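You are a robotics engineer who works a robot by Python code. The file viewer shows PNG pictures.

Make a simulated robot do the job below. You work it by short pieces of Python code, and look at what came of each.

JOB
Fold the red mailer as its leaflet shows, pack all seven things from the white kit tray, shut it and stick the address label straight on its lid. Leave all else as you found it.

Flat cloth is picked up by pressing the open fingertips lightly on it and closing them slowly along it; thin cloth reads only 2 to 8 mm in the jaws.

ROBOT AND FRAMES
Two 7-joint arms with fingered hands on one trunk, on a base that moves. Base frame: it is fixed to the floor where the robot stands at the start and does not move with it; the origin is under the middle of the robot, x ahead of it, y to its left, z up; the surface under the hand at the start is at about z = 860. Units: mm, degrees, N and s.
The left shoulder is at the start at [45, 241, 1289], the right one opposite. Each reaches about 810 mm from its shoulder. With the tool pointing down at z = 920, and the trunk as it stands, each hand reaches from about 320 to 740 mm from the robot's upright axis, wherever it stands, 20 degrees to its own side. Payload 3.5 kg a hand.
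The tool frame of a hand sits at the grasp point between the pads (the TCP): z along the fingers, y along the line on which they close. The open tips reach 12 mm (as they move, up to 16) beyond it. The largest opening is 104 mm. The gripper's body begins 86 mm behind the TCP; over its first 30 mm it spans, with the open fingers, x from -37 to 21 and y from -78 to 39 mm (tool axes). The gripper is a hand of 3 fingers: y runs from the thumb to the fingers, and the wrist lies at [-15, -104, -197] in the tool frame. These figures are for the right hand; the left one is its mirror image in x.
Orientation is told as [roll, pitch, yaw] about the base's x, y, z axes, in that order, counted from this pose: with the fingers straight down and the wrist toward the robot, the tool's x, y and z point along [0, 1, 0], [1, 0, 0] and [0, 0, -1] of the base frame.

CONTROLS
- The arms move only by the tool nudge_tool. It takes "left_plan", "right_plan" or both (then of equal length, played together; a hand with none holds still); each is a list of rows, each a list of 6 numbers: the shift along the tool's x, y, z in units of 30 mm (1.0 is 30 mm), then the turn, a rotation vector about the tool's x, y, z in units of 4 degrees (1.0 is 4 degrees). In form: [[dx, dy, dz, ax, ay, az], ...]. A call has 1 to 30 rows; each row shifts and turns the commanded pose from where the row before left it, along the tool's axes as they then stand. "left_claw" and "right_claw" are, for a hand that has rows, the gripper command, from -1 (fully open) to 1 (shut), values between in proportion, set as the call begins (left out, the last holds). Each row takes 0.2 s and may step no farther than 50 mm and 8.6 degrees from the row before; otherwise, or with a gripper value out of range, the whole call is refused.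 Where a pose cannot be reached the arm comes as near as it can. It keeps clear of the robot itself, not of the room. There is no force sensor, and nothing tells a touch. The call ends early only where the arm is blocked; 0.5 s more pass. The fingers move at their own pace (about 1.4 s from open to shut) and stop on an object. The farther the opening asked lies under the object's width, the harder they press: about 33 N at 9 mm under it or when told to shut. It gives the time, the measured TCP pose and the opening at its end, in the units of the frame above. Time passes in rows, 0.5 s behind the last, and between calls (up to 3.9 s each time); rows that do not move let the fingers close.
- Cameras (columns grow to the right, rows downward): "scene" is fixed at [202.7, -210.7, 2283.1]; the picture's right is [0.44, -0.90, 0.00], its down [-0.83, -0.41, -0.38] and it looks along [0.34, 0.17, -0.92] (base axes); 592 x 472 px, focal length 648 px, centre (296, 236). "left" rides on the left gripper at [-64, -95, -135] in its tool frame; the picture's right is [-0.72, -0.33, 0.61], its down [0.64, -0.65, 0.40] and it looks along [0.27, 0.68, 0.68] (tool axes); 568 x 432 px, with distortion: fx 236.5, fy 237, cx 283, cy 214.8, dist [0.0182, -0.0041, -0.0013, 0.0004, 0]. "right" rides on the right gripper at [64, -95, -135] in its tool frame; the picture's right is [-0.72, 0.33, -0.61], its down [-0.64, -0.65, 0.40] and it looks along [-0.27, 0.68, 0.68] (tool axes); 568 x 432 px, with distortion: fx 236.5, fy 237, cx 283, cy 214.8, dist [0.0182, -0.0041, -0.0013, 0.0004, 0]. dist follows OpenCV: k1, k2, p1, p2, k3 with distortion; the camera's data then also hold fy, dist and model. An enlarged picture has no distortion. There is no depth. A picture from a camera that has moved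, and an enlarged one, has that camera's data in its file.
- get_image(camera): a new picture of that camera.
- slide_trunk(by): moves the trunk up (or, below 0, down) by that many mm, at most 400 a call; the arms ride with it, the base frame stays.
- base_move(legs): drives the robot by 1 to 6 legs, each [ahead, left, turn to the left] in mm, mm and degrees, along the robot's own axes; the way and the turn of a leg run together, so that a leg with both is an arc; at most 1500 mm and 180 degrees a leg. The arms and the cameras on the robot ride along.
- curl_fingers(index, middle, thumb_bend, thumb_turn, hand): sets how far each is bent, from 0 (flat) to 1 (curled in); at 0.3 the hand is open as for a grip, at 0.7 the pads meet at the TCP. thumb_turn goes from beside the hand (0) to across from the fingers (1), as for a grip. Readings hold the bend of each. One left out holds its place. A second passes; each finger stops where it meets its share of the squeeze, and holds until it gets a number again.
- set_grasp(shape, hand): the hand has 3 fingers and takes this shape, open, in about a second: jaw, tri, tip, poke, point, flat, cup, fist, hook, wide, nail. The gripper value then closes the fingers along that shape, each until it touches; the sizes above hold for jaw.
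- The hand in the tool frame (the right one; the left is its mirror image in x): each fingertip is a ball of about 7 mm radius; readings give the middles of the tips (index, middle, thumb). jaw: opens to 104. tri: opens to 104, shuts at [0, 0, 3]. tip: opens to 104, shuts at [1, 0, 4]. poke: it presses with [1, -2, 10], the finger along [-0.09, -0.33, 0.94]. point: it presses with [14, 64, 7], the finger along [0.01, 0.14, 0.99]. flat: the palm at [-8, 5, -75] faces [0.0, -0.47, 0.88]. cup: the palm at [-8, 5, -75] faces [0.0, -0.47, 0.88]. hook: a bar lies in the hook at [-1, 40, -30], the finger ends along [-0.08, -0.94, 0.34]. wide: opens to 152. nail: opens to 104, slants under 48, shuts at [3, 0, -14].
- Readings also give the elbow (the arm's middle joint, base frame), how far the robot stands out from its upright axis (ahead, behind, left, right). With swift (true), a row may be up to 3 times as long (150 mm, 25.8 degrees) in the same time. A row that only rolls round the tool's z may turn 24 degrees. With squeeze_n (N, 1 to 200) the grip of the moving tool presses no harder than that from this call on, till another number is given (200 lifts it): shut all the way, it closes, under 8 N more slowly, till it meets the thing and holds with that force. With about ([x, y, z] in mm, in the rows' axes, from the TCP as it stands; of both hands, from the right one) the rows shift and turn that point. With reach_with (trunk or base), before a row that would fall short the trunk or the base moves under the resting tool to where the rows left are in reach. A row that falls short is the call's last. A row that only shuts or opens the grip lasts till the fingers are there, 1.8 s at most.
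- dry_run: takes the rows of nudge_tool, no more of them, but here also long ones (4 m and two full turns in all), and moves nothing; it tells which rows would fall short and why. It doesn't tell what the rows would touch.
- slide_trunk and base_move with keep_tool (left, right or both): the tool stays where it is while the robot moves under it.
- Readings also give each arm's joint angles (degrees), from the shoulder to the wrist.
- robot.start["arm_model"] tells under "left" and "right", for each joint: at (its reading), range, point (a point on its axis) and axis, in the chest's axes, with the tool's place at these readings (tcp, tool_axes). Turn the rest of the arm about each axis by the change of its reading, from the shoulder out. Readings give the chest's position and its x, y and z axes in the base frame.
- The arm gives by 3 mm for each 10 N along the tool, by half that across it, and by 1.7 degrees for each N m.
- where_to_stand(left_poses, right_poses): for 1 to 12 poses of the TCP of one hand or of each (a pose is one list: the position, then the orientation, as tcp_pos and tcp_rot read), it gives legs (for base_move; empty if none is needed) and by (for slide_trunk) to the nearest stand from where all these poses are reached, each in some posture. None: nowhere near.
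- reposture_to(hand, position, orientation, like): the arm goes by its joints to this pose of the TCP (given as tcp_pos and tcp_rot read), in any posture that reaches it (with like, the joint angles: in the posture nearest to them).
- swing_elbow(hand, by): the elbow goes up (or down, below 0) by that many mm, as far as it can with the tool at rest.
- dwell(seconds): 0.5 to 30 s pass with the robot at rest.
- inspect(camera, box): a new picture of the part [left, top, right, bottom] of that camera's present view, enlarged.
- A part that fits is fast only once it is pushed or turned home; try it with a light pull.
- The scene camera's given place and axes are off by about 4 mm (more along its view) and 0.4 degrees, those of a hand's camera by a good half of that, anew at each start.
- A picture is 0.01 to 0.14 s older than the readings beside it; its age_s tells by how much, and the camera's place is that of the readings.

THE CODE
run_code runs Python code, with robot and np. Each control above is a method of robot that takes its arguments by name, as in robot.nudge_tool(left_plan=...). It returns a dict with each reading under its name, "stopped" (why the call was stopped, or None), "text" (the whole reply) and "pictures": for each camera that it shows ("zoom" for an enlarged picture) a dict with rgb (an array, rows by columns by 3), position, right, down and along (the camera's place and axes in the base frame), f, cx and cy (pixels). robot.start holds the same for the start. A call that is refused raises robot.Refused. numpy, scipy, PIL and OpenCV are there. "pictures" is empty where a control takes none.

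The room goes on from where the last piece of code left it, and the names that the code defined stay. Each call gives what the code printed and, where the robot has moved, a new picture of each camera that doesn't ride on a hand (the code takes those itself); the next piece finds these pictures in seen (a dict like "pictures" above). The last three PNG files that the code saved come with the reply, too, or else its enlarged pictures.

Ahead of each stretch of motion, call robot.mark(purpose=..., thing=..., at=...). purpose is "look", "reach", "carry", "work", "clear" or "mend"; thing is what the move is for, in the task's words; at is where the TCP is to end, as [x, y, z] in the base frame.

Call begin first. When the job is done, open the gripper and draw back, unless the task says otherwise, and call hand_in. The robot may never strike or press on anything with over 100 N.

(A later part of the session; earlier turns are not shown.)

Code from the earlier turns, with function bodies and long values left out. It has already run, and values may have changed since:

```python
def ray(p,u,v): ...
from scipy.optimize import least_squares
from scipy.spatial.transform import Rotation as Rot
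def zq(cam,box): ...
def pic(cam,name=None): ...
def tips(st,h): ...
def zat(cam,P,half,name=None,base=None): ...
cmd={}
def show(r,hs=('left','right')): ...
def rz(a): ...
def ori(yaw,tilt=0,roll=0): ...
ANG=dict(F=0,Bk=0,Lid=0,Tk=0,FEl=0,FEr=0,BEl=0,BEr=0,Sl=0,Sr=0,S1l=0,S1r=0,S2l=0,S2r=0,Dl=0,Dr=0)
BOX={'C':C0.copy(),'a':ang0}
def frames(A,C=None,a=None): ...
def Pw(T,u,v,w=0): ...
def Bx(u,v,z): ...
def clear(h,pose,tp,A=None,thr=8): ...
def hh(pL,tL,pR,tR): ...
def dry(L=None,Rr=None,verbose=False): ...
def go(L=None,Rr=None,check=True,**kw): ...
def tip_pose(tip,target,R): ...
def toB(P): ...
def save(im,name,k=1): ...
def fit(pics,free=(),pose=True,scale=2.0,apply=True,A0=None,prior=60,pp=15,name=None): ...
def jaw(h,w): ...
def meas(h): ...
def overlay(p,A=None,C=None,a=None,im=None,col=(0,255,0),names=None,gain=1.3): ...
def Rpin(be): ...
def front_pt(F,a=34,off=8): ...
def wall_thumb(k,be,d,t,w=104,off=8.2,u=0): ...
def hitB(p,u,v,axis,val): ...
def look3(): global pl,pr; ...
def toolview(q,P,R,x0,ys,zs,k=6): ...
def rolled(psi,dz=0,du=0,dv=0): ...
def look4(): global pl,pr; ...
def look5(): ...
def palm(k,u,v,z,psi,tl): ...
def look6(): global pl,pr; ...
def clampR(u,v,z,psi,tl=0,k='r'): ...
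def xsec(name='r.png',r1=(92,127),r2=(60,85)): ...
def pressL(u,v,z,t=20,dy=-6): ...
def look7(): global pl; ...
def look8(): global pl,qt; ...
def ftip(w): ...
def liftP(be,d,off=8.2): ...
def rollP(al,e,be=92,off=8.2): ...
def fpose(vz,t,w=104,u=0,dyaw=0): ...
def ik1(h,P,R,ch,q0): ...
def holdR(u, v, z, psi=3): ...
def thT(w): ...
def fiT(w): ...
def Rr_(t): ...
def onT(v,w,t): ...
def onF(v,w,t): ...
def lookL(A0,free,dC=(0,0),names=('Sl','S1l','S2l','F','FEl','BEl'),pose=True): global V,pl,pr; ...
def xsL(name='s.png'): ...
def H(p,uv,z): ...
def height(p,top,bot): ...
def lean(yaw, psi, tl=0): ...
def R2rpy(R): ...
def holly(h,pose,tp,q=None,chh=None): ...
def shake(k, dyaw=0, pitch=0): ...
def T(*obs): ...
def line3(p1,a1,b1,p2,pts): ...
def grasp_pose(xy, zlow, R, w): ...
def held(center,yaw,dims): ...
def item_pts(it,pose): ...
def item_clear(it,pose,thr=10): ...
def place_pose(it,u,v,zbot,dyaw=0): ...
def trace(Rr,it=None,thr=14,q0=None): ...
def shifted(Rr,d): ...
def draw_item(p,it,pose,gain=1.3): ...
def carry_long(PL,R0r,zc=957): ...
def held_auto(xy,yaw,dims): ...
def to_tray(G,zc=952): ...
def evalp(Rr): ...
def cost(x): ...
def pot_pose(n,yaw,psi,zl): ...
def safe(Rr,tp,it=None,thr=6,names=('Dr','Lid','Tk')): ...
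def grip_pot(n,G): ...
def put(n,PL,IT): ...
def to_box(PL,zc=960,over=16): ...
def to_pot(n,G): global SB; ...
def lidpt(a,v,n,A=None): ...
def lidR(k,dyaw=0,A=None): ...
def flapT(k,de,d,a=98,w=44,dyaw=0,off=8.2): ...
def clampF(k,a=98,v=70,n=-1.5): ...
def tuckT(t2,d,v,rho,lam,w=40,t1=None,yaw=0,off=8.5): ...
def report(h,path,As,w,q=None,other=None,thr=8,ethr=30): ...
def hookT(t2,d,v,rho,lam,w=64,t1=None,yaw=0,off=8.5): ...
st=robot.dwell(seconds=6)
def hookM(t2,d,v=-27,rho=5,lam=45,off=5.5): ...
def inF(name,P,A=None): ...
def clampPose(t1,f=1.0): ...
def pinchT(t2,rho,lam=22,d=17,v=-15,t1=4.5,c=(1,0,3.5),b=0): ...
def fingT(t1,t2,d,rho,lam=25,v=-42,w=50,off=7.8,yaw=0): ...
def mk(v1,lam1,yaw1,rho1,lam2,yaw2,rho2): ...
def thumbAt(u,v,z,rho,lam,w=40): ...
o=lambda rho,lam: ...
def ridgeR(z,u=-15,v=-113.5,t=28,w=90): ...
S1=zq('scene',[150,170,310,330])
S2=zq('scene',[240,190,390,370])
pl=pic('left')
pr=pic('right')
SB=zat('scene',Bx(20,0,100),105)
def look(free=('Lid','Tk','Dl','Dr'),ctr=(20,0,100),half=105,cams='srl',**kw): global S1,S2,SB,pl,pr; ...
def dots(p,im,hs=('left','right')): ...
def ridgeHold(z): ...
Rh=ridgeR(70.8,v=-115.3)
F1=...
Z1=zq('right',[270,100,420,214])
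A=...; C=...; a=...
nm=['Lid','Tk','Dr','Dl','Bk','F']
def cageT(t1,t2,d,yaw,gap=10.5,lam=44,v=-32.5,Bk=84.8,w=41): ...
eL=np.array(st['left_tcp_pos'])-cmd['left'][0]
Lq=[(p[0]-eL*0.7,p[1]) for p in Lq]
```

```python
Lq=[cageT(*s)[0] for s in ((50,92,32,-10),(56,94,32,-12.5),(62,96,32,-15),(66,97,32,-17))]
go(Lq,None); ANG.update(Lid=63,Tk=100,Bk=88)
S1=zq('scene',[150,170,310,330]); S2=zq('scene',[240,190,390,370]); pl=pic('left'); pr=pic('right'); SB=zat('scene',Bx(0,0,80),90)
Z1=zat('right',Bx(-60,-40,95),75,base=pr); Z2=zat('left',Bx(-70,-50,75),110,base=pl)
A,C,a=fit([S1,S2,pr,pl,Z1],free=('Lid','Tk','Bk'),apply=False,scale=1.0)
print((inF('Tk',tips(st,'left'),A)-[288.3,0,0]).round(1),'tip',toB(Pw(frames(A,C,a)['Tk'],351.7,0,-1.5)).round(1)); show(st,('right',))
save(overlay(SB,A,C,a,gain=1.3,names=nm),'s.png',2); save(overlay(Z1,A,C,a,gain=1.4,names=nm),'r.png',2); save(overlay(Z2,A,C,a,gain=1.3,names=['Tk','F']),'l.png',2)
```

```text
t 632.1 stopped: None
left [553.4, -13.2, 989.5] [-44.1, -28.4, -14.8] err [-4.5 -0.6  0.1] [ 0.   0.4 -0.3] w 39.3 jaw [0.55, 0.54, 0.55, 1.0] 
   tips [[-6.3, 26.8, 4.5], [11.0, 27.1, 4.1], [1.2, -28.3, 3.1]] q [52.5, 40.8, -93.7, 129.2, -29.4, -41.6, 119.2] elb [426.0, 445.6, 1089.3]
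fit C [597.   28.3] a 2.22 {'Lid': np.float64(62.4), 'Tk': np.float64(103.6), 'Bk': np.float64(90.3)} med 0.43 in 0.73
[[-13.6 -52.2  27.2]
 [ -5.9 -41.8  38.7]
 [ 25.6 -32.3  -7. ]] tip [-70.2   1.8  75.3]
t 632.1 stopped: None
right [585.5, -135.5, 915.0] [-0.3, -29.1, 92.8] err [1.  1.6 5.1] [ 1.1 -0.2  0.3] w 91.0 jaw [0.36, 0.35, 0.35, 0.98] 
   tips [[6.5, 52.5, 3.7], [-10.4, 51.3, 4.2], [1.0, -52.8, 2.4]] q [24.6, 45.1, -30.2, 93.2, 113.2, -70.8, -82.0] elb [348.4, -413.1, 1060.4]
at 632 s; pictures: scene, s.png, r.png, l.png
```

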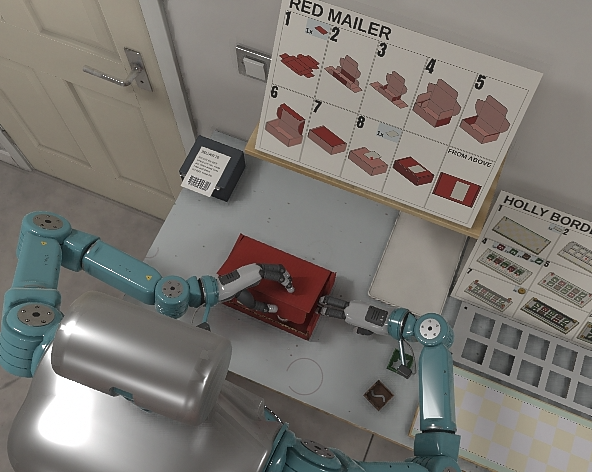

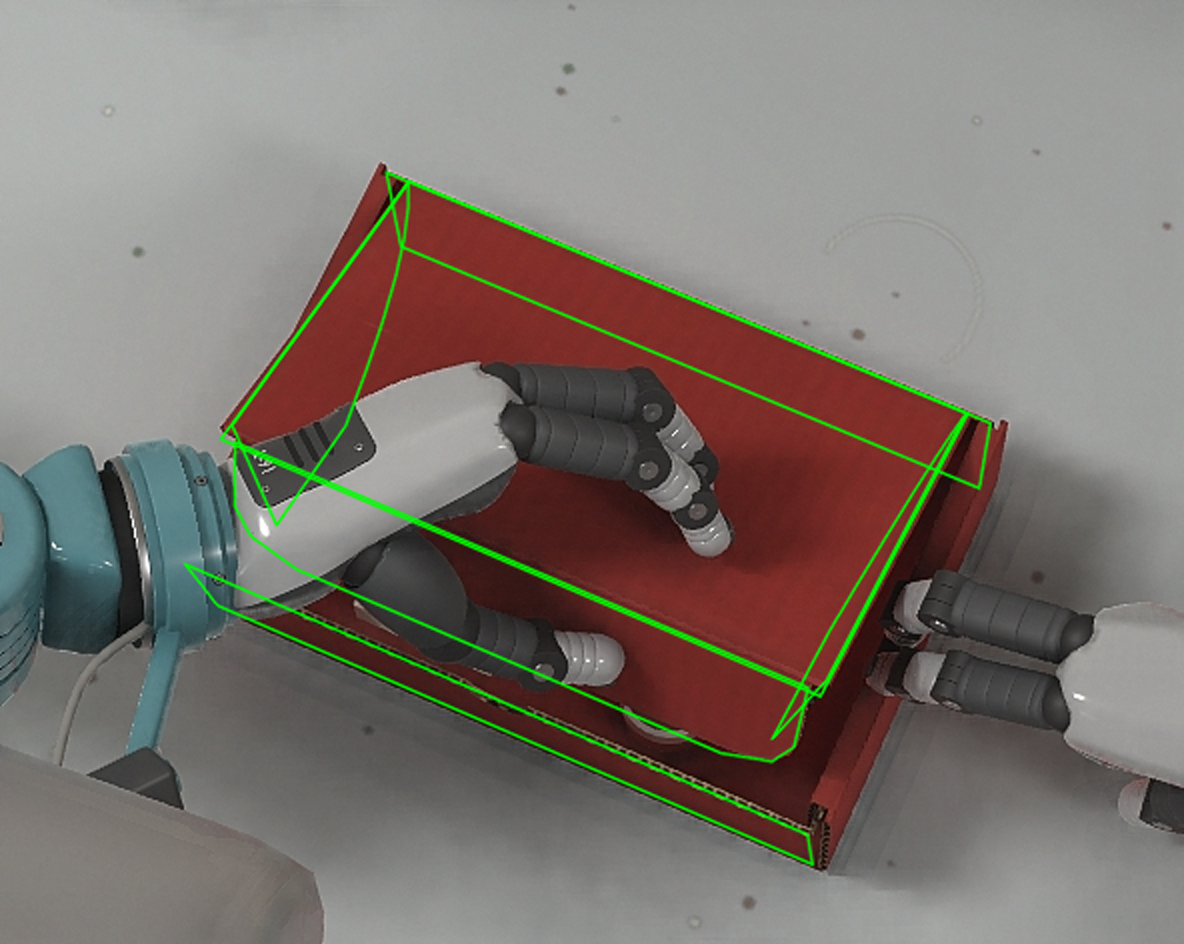

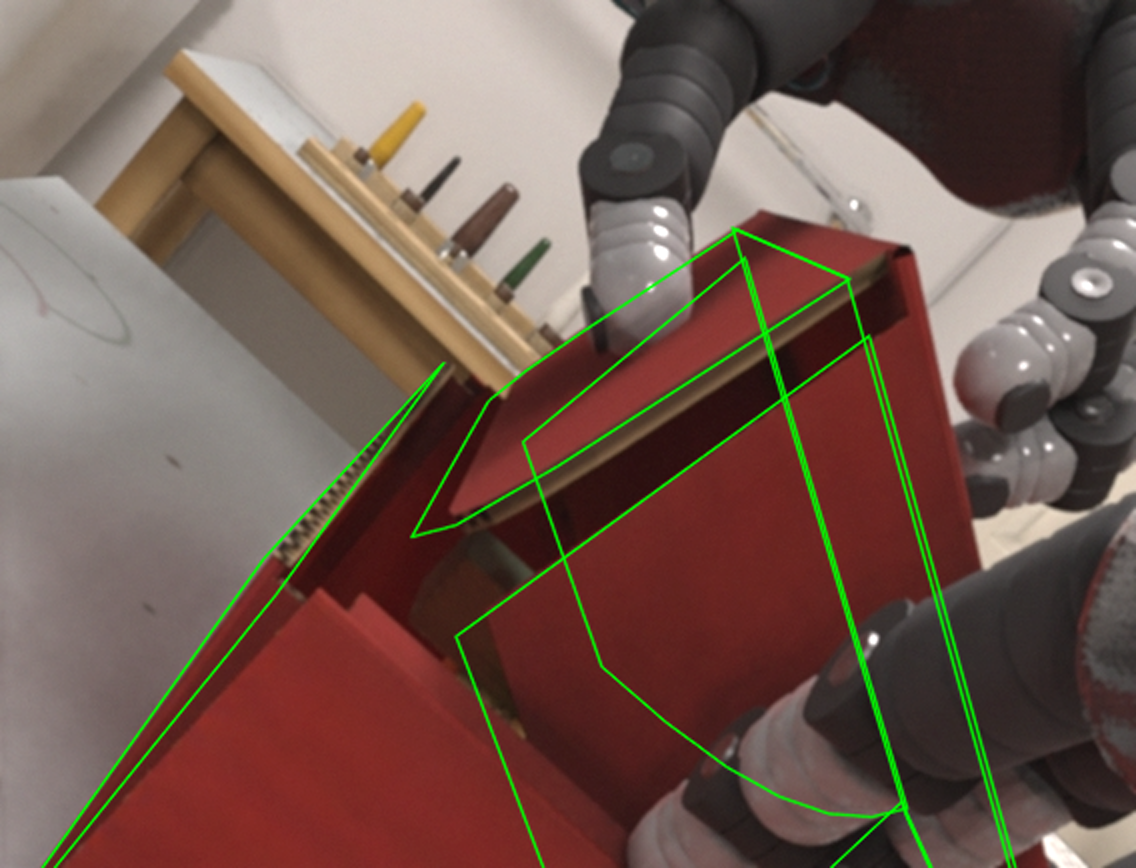

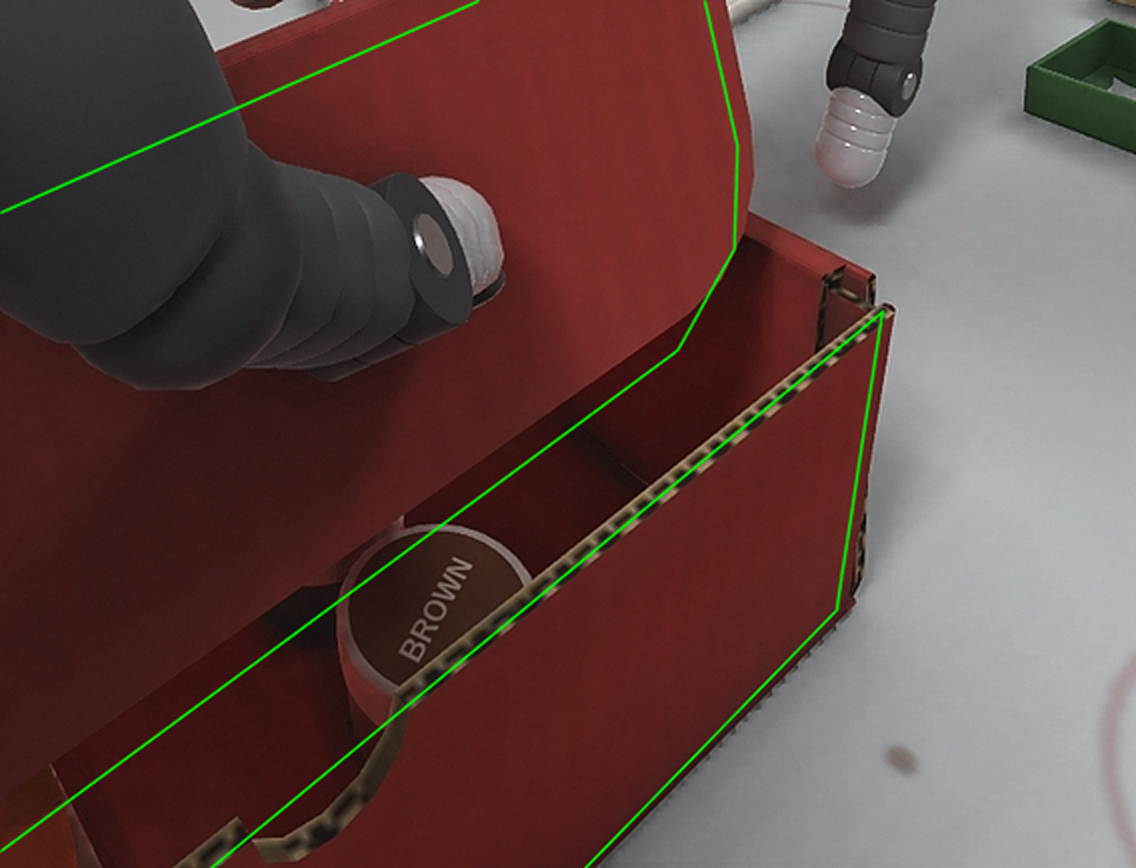

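```python
C=np.array([596.6,26.7]); a=2.45
obs=[(Z1,(897,262),'Lid',(288.3,-104.7,0)),(Z1,(762,214),'Tk',(288.3,100,-1.5)),(Z1,(458,517),'Tk',(351.7,-77,0)),(SB,(823,688),'Lid',(288.3,-104.7,-1.5)),(SB,(224,428),'Lid',(288.3,104.7,-1.5))]
lines=[(Z2,(600,385),'Tk',351.7),(Z2,(100,722),'Tk',351.7),(SB,(680,735),'Tk',351.7),(SB,(700,306),'Lid',143.7)]
def res(x):
    F_=frames(dict(ANG,Bk=x[0],Lid=x[1],Tk=x[2]),C,a); r=[]
    for p,uv,k,P in obs:
        d=ray(p,uv[0]/2,uv[1]/2); X=Pw(F_[k],*P)-p['position']; r+=list(X-d*(X@d))
    for p,uv,k,u in lines:
        d=ray(p,uv[0]/2,uv[1]/2); X=Pw(F_[k],u,0,-1.5)-p['position']; n=np.cross(d,F_[k][:3,1]); r.append(X@n/np.linalg.norm(n))
    return np.array(r)
s=least_squares(res,[90,58,100],loss='soft_l1'); A=dict(ANG,Bk=s.x[0],Lid=s.x[1],Tk=s.x[2]); print(s.x.round(1),s.fun.round(1))
BOX['C']=C; BOX['a']=a
print((inF('Tk',tips(st,'left'),A)-[288.3,0,0]).round(1),'tip',toB(Pw(frames(A)['Tk'],351.7,0,-1.5)).round(1),'wall',toB(Pw(frames(A)['F'],-143,0,0)).round(1))
print((inF('Lid',tips(st,'left'),A)-[288.3,0,0]).round(1))
save(overlay(SB,A,C,a,gain=1.3,names=nm),'s.png',2); save(overlay(Z1,A,C,a,gain=1.4,names=nm),'r.png',2); save(overlay(Z2,A,C,a,gain=1.3,names=['Tk','F']),'l.png',2)
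```

```text
[ 91.4  58.8 106.3] [-0.8 -0.   1.1 -2.9  0.1  0.1 -1.5 -0.1 -1.   1.8 -1.   0.4  0.1 -0.2 -0.   1.1 -1.2  1.1  1.2]
[[ -7.7 -52.2  26.7]
 [  0.1 -41.8  38.2]
 [ 31.3 -32.3  -7.7]] tip [-69.1  -0.   80.7] wall [-81.6   0.   69.1]
[[-23.5 -52.2 -14.9]
 [-36.7 -41.8 -10.7]
 [ -1.5 -32.3  32.2]]
at 632 s; pictures: s.png, r.png, l.png
```

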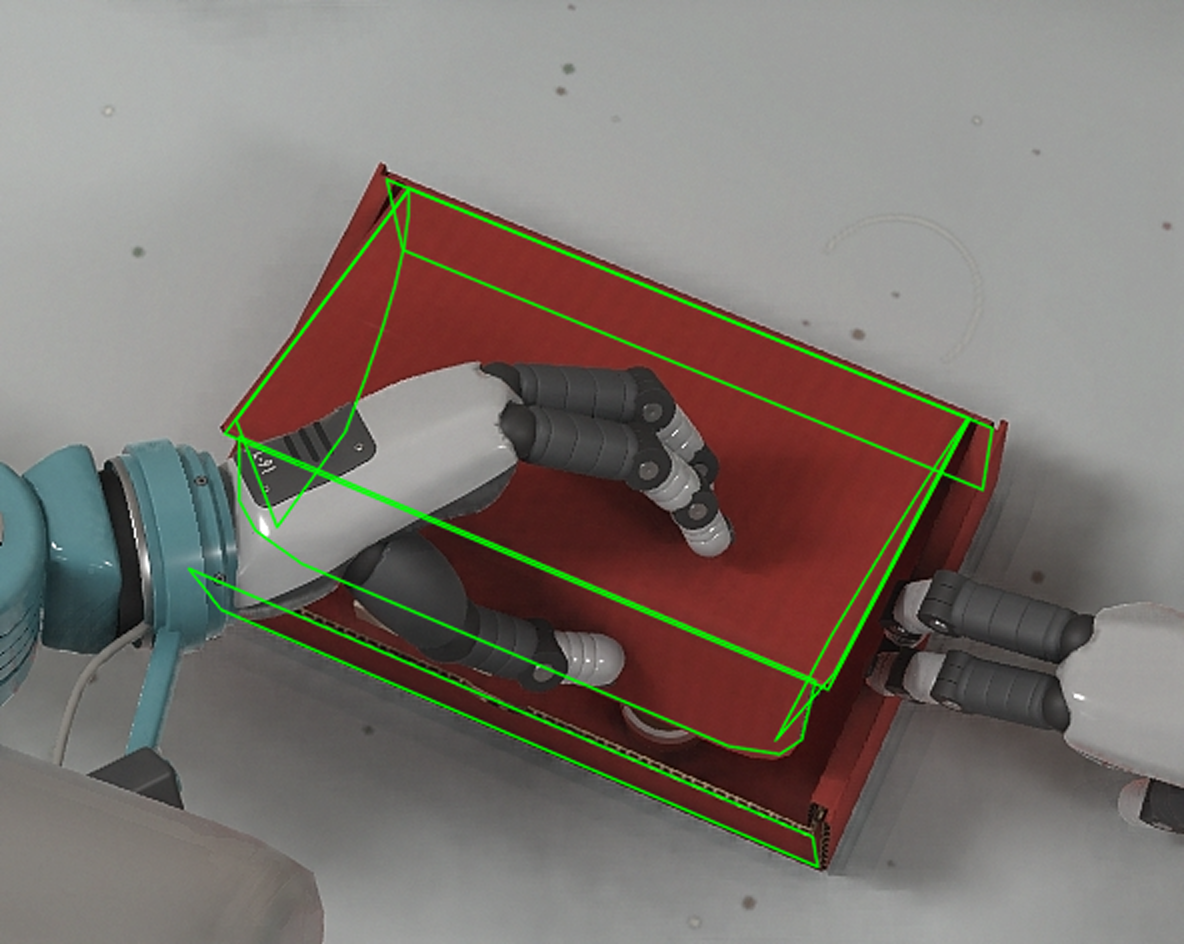

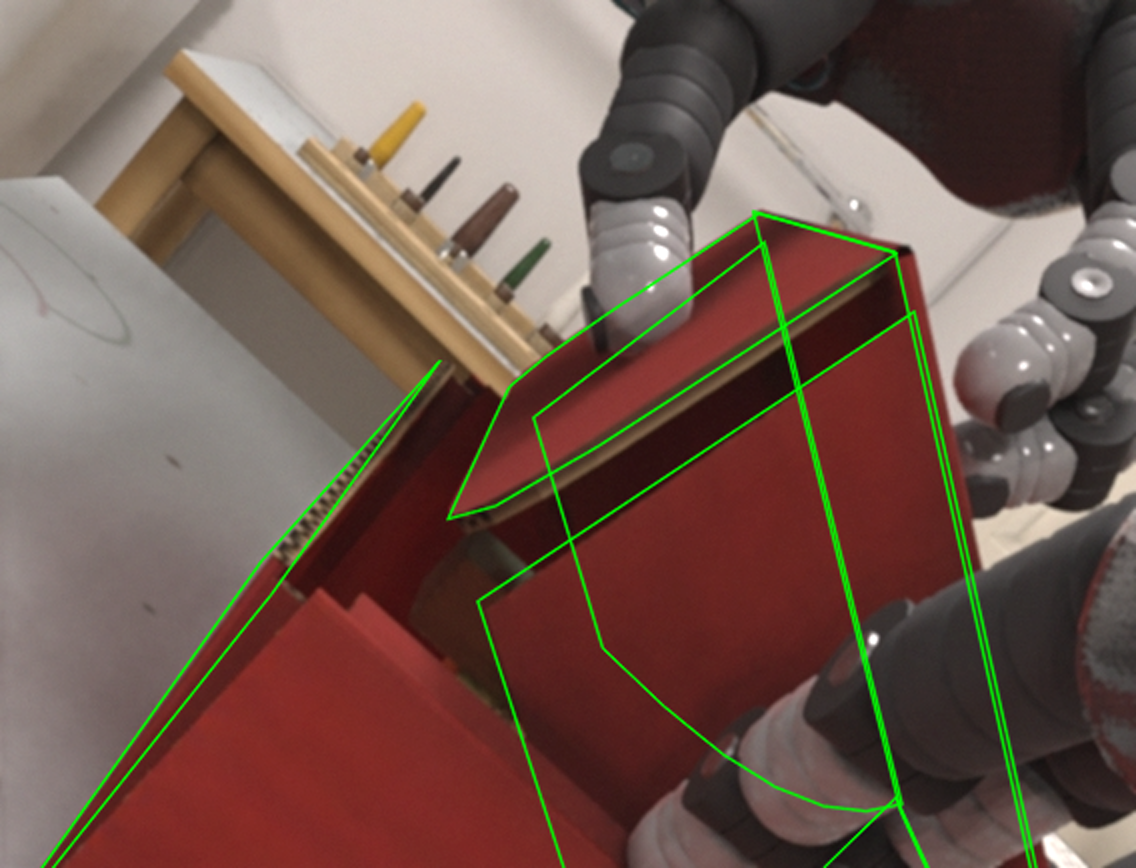

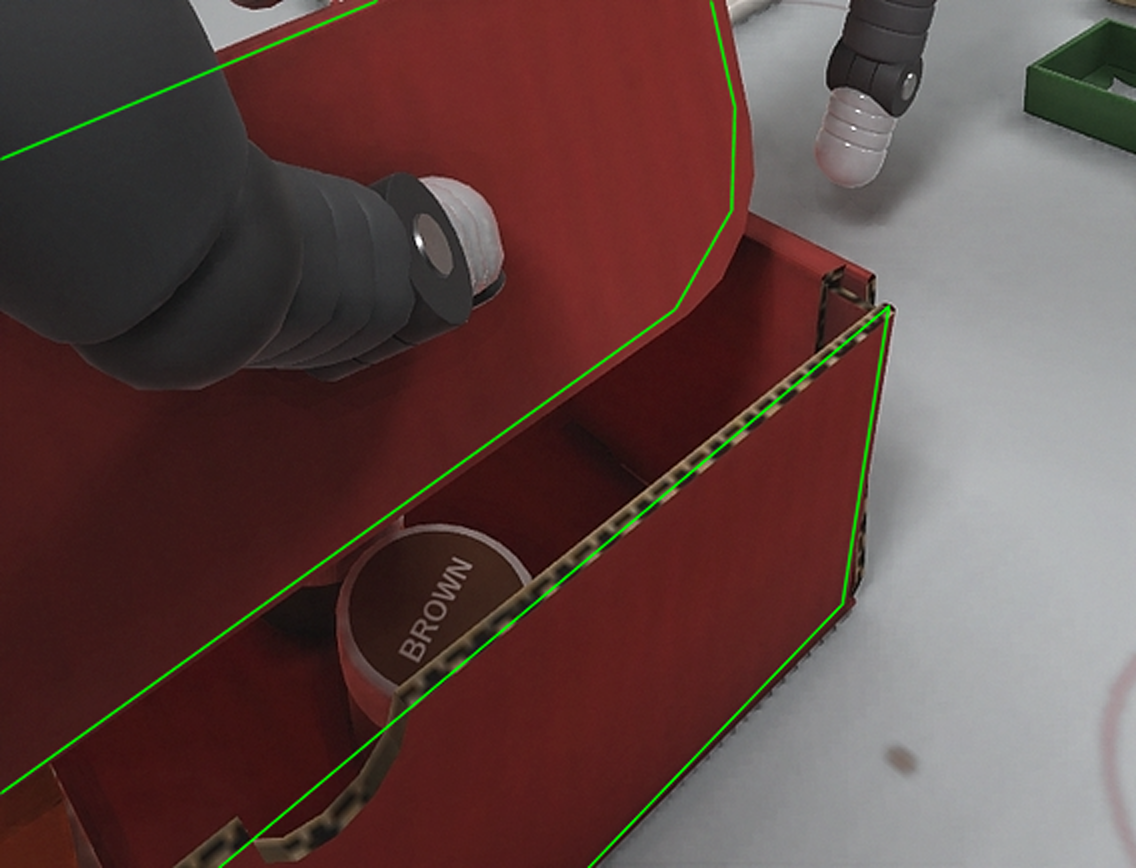

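```python
ANG.update(A); eu=rz(BOX['a'])@[1,0,0]; ev=rz(BOX['a'])@[0,1,0]
hingeP=lidpt(0,0,0); PL,RL=meas('left'); eL=PL-cmd['left'][0]
tM=np.array(st['left_fingertips'][1]); M0=PL+RL@tM
def closeL(dth,rho,k=1.0,out=0):
    Q=Rot.from_rotvec(-ev*np.radians(dth)).as_matrix()
    p=tip_pose(tM,hingeP+Q@(M0-hingeP)-eu*out,ori(BOX['a']-17,rho,-44)); return (p[0]-eL*k,p[1])
print(toB(M0).round(1),toB(closeL(0,28.5)[0]).round(1),toB(cmd['left'][0]).round(1))
CL=((5,33,1,0.5),(10,37.5,1,1),(14,32,.8,1),(19,24,.5,1),(24,16,.4,1),(28,9,.3,1),(31.5,4,.3,1))
Lq=[closeL(*s) for s in CL]
for s,p in zip(CL,Lq):
    pm=(p[0]+eL*s[2],p[1]); A_=dict(ANG,Lid=ANG['Lid']+s[0],Tk=104 if s[0]<12 else 90); T_=pm[0]+np.array(st['left_fingertips'])@pm[1].T
    print(s,'thumb',toB(T_[2]).round(1),'mid',toB(T_[1]).round(1),'idx',toB(T_[0]).round(1),clear('left',pm,st['left_fingertips'],A_,thr=4))
Rt=ridgeR(70.8,v=-115.6,t=33)
Rq=[Rt,Rt,Rt,ridgeR(84,v=-121,t=31),ridgeR(98,u=-28,v=-124,t=28),ridgeR(104,u=-42,v=-112,t=25),ridgeR(98,u=-50,v=-94,t=24)]
for s,p,l in zip(CL,Rq,Lq): print(clear('right',p,jaw('right',90),dict(ANG,Lid=ANG['Lid']+s[0]),thr=3),hh(l,jaw('left',41),p,jaw('right',90)))
print(dry(Lq,Rq))
```

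```text
[-15.8 -41.8 133.1] [-40.4 -37.7 129.4] [-40.4 -37.6 129.4]
(5, 33, 1, 0.5) thumb [-71.6 -33.1 101.3] mid [-21.4 -41.8 125.1] idx [-31.5 -52.  134.8] Lid-tipM:2.6 Tk-tipT:-0.6
(10, 37.5, 1, 1) thumb [-74.6 -33.6  89. ] mid [-26.4 -41.8 116.8] idx [-37.1 -51.8 125.9] Lid-tipM:2.5 Tk-tipT:0.3
(14, 32, 0.8, 1) thumb [-80.  -32.9  86.8] mid [-29.4 -41.8 109.8] idx [-39.3 -52.  119.6] Lid-tipM:2.6 Tk-tipT:-1.1
(19, 24, 0.5, 1) thumb [-85.6 -32.1  85.2] mid [-32.4 -41.8 100.9] idx [-41.  -52.5 111.5] Lid-tipM:2.7
(24, 16, 0.4, 1) thumb [-89.5 -31.7  83.6] mid [-34.7 -41.8  91.7] idx [-41.8 -52.9 102.9] Lid-tipM:2.8
(28, 9, 0.3, 1) thumb [-91.3 -31.5  83. ] mid [-36.  -41.8  84.2] idx [-41.7 -53.3  95.8] Lid-tipM:2.8
(31.5, 4, 0.3, 1) thumb [-91.8 -31.5  81.3] mid [-36.6 -41.8  77.6] idx [-41.4 -53.6  89.3] Lid-tipM:2.9
FEr-tipI:-0.8 Sr-tipI:-7.2 Sr-tipM:-7.2 S1r-tipI:-7.5 S1r-tipM:-7.5 S2r-tipI:-1.6 S2r-tipM:-1.6 (61, 'tipI', 'finger')
FEr-tipI:-0.8 Sr-tipI:-7.2 Sr-tipM:-7.2 S1r-tipI:-7.5 S1r-tipM:-7.5 S2r-tipI:-1.6 S2r-tipM:-1.6 (59, 'tipI', 'finger')
FEr-tipI:-0.8 Sr-tipI:-7.2 Sr-tipM:-7.2 S1r-tipI:-7.5 S1r-tipM:-7.5 S2r-tipI:-1.6 S2r-tipM:-1.6 (57, 'tipI', 'finger')
 (56, 'tipI', 'finger')
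 (58, 'tipI', 'finger')
 (46, 'tipI', 'tipM')
 (28, 'tipI', 'tipM')
True
at 632 s; pictures: scene
```

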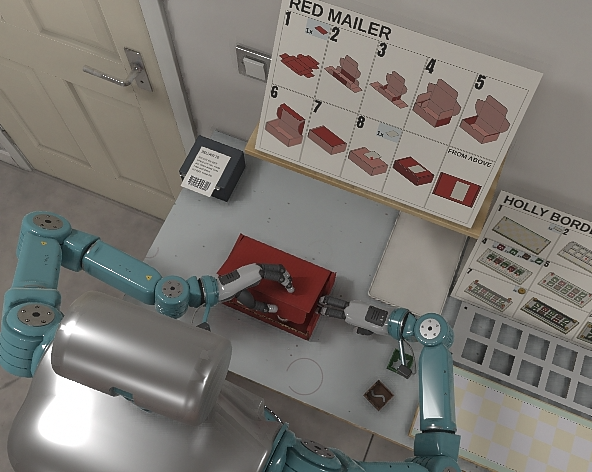

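```python
robot.mark(purpose='work',thing='shut the lid of the mailer',at=[float(x) for x in Lq[-1][0].round()])
go(Lq[:6],Rq[:6]); ANG.update(Lid=ANG['Lid']+28,Tk=82)
print(toB(tips(st,'left')).round(1))
pl=pic('left'); pr=pic('right'); SB=zat('scene',Bx(0,0,60),85)
Z1=zat('right',Bx(-30,-60,70),130,base=pr); Z2=zat('left',Bx(-70,-30,65),170,base=pl)
br=lambda p,g=1.35: np.clip(p['rgb']*g,0,255).astype(np.uint8)
save(br(SB),'s.png',2); save(br(Z1),'r.png',2); save(br(Z2),'l.png',2)
```

```text
t 633.7 stopped: None
left [533.7, -13.6, 949.9] [-43.9, -9.2, -14.6] err [-1.3  0.5 -0.5] [ 0.  -0.2 -0. ] w 40.1 jaw [0.55, 0.56, 0.54, 1.0] 
   tips [[-6.3, 26.8, 4.5], [10.7, 26.1, 3.6], [0.1, -27.5, 3.7]] q [58.9, 38.6, -98.3, 128.6, -5.7, -44.9, 117.4] elb [450.4, 437.2, 1105.6]
right [559.5, -137.3, 945.7] [-0.1, -24.6, 92.5] err [ 0.5 -1.4  0.1] [-0.4 -0.1  0. ] w 91.5 jaw [0.35, 0.36, 0.35, 0.98] 
   tips [[5.4, 52.5, 4.4], [-10.4, 51.3, 4.2], [1.0, -52.8, 2.4]] q [22.6, 51.6, -29.1, 106.7, 110.0, -67.2, -71.4] elb [332.9, -437.3, 1074.2]
[[-41.7 -52.6  95.3]
 [-36.9 -40.6  84.2]
 [-90.8 -32.1  82.8]]
at 634 s; pictures: scene, s.png, r.png, l.png
```

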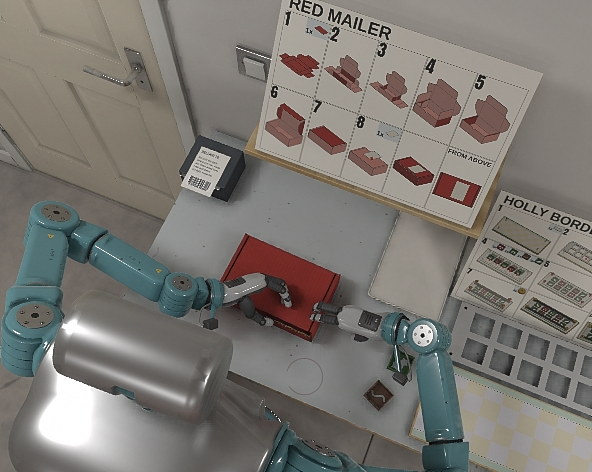

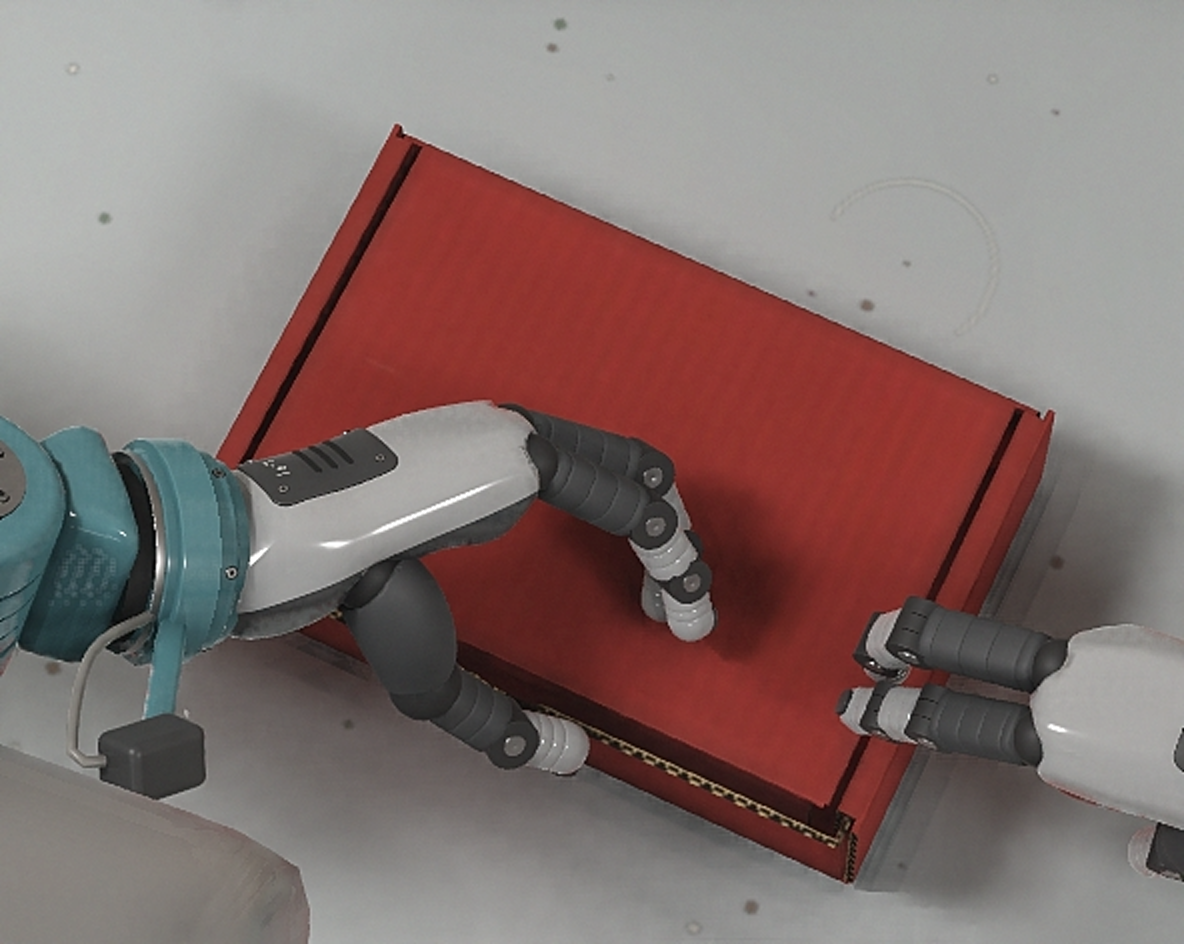

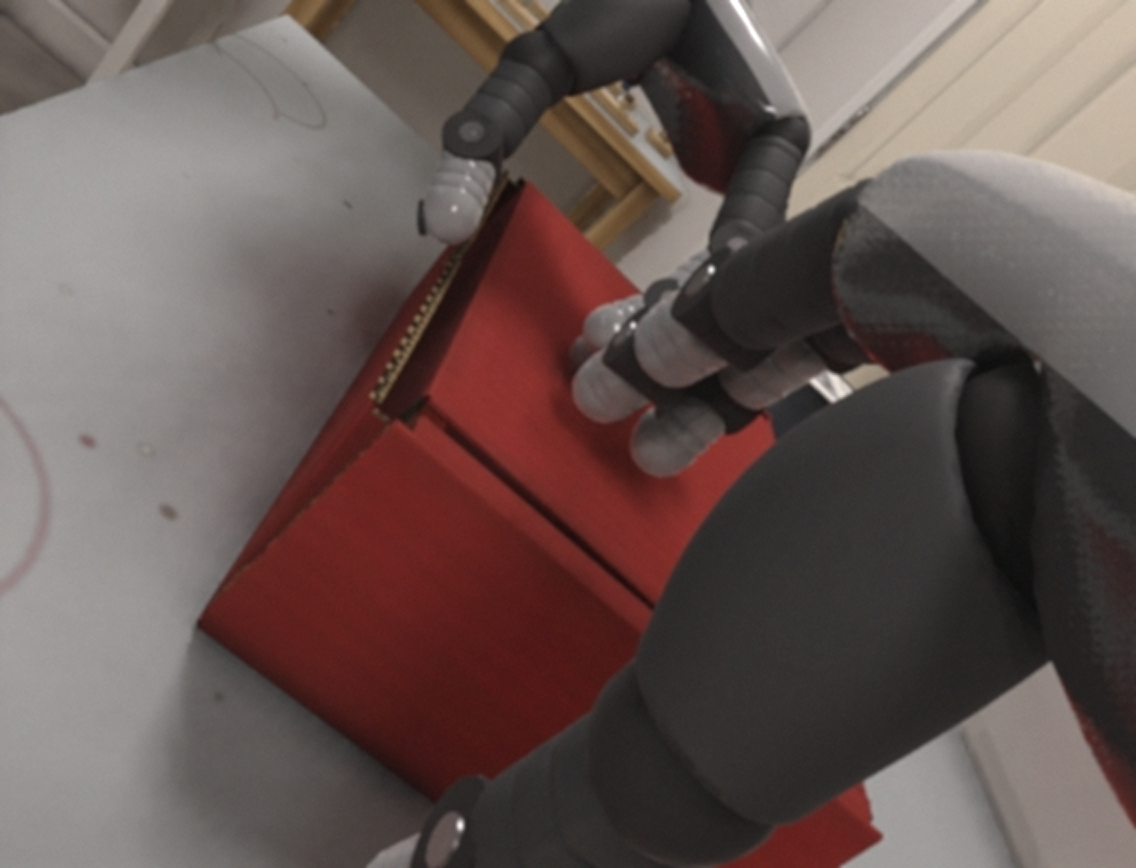

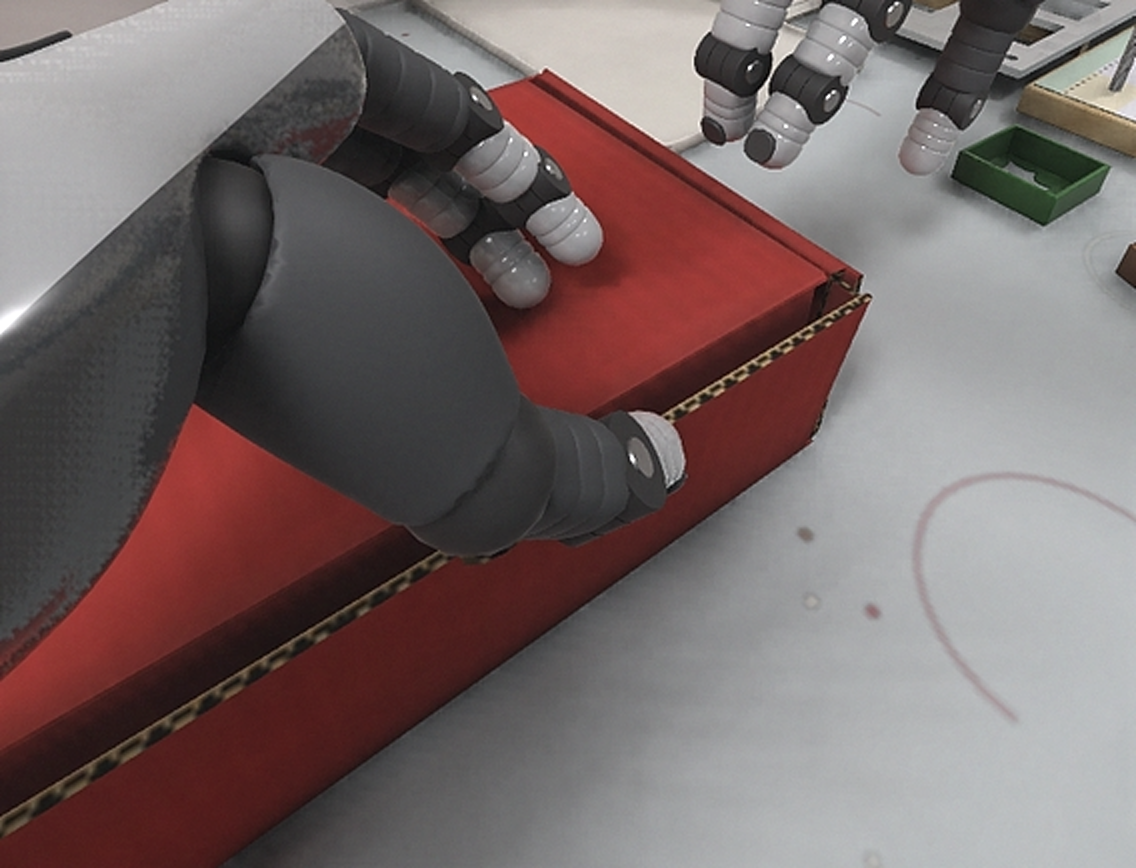

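```python
PL,RL=meas('left'); tp=np.array(st['left_fingertips']); tM=tp[1]; M1=toB(PL+RL@tM); eL=PL-cmd['left'][0]
def homeL(z,rho,du=0):
    p=tip_pose(tM,Bx(M1[0]+du,M1[1],z),ori(BOX['a']-17,rho,-44)); return (p[0]-eL,p[1])
HM=((81,15,-1.5),(78,21,-2),(75.5,26,-1),(74,26,0))
for s in HM:
    p=homeL(*s); pm=(p[0]+eL,p[1]); print(s,toB(pm[0]+jaw('left',41)[2]@pm[1].T).round(1),clear('left',pm,jaw('left',41),dict(ANG,Lid=90),thr=5))
robot.mark(purpose='work',thing='press the lid of the mailer home and square its front wall',at=[float(x) for x in homeL(*HM[-1])[0].round()])
go([homeL(*s) for s in HM],None); tC=st['t']; print(toB(tips(st,'left')).round(1))
def views(c1=(-60,-60,70),c2=(-70,-60,65)):
    global pl,pr,SB,Z1,Z2
    pl=pic('left'); pr=pic('right'); SB=zat('scene',Bx(0,0,60),85)
    Z1=zat('right',Bx(*c1),110,base=pr); Z2=zat('left',Bx(*c2),140,base=pl)
    save(br(SB),'s.png',2); save(br(Z1),'r.png',2); save(br(Z2),'l.png',2)
views()
```

```text
(81, 15, -1.5) [-92.  -31.8  74.7] F-tipT:4.0
(78, 21, -2) [-91.6 -32.1  66.1] F-tipT:2.4 Lid-tipM:2.8
(75.5, 26, -1) [-89.4 -32.5  59.1] F-tipT:1.0 Lid-tipM:0.4
(74, 26, 0) [-88.4 -32.5  57.6] F-tipT:0.2 Lid-tipM:-1.2
t 634.8 stopped: None
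left [533.9, -13.8, 933.9] [-43.9, -26.7, -14.8] err [-0.6  0.2  1.8] [-0.1 -0.7 -0.2] w 40.9 jaw [0.55, 0.55, 0.54, 1.0] 
   tips [[-6.3, 26.8, 4.5], [10.2, 26.5, 3.4], [0.1, -27.5, 3.7]] q [42.1, 39.6, -92.5, 123.0, -39.4, -37.9, 122.0] elb [397.1, 442.1, 1058.0]
[[-44.3 -52.   86.9]
 [-36.2 -41.3  77.3]
 [-87.4 -33.2  59.1]]
at 635 s; pictures: scene, s.png, r.png, l.png
```

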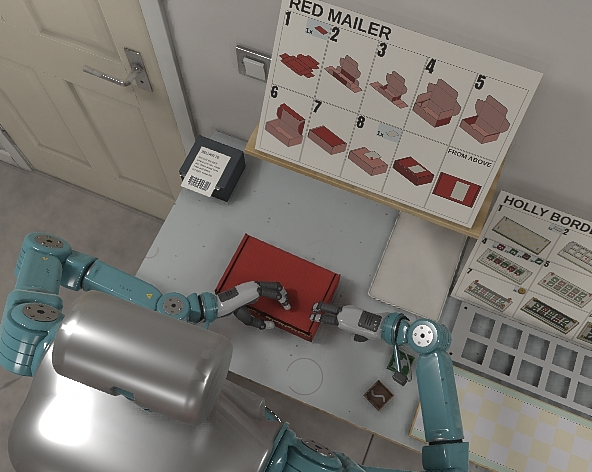

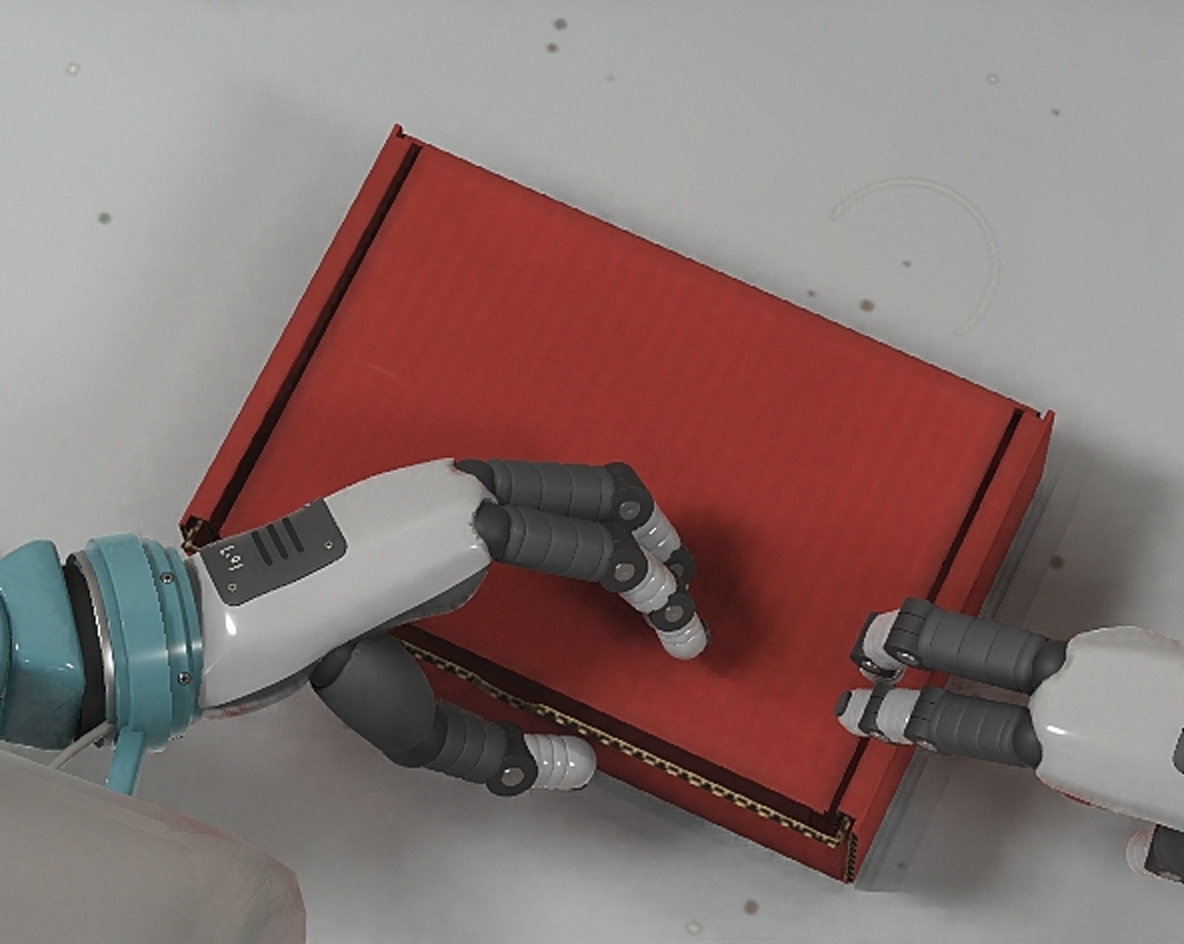

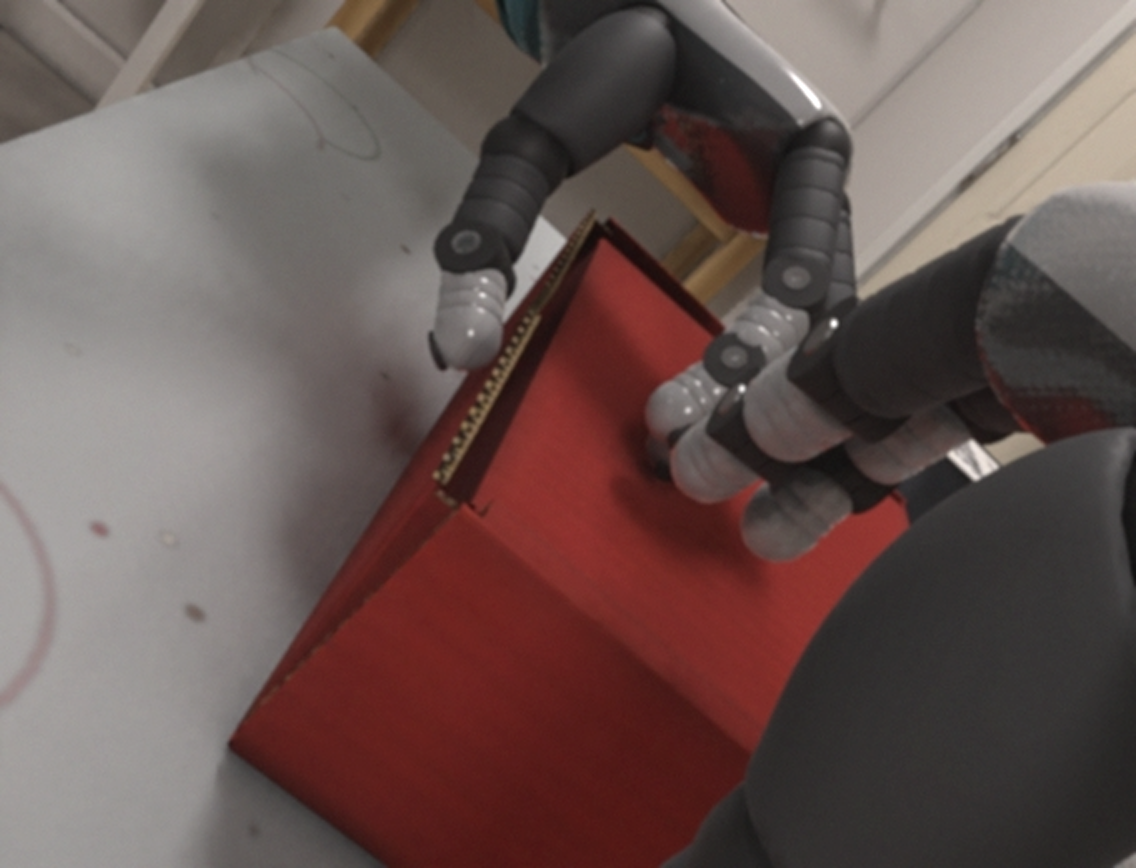

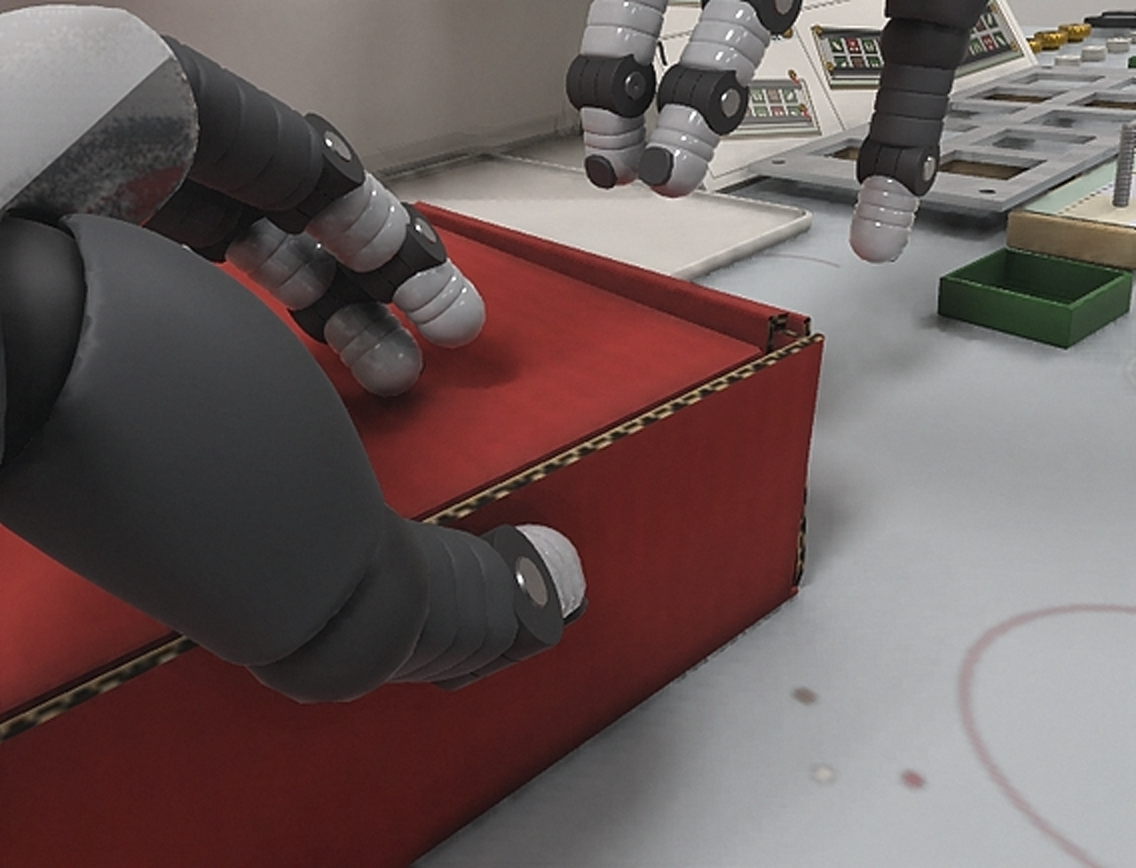

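```python
st=robot.curl_fingers(thumb_bend=0.595,hand='left'); show(st,('left',)); print(toB(tips(st,'left')).round(1))
views()
```

```text
t 636.1 stopped: None
left [534.1, -13.6, 933.4] [-43.9, -26.7, -14.8] err [-0.4  0.4  1.3] [-0.1 -0.7 -0.2] w 30.0 fingers [0.55, 0.53, 0.61, 1.0] 
   tips [[-6.3, 26.8, 4.5], [10.9, 29.0, 3.8], [-1.2, -17.7, 3.3]] q [42.1, 39.6, -92.4, 122.9, -39.5, -37.9, 122.1] elb [395.1, 443.5, 1056.7]
[[-44.1 -51.9  86.4]
 [-33.5 -41.7  77.2]
 [-79.5 -36.1  64.1]]
at 636 s; pictures: scene, s.png, r.png, l.png
```

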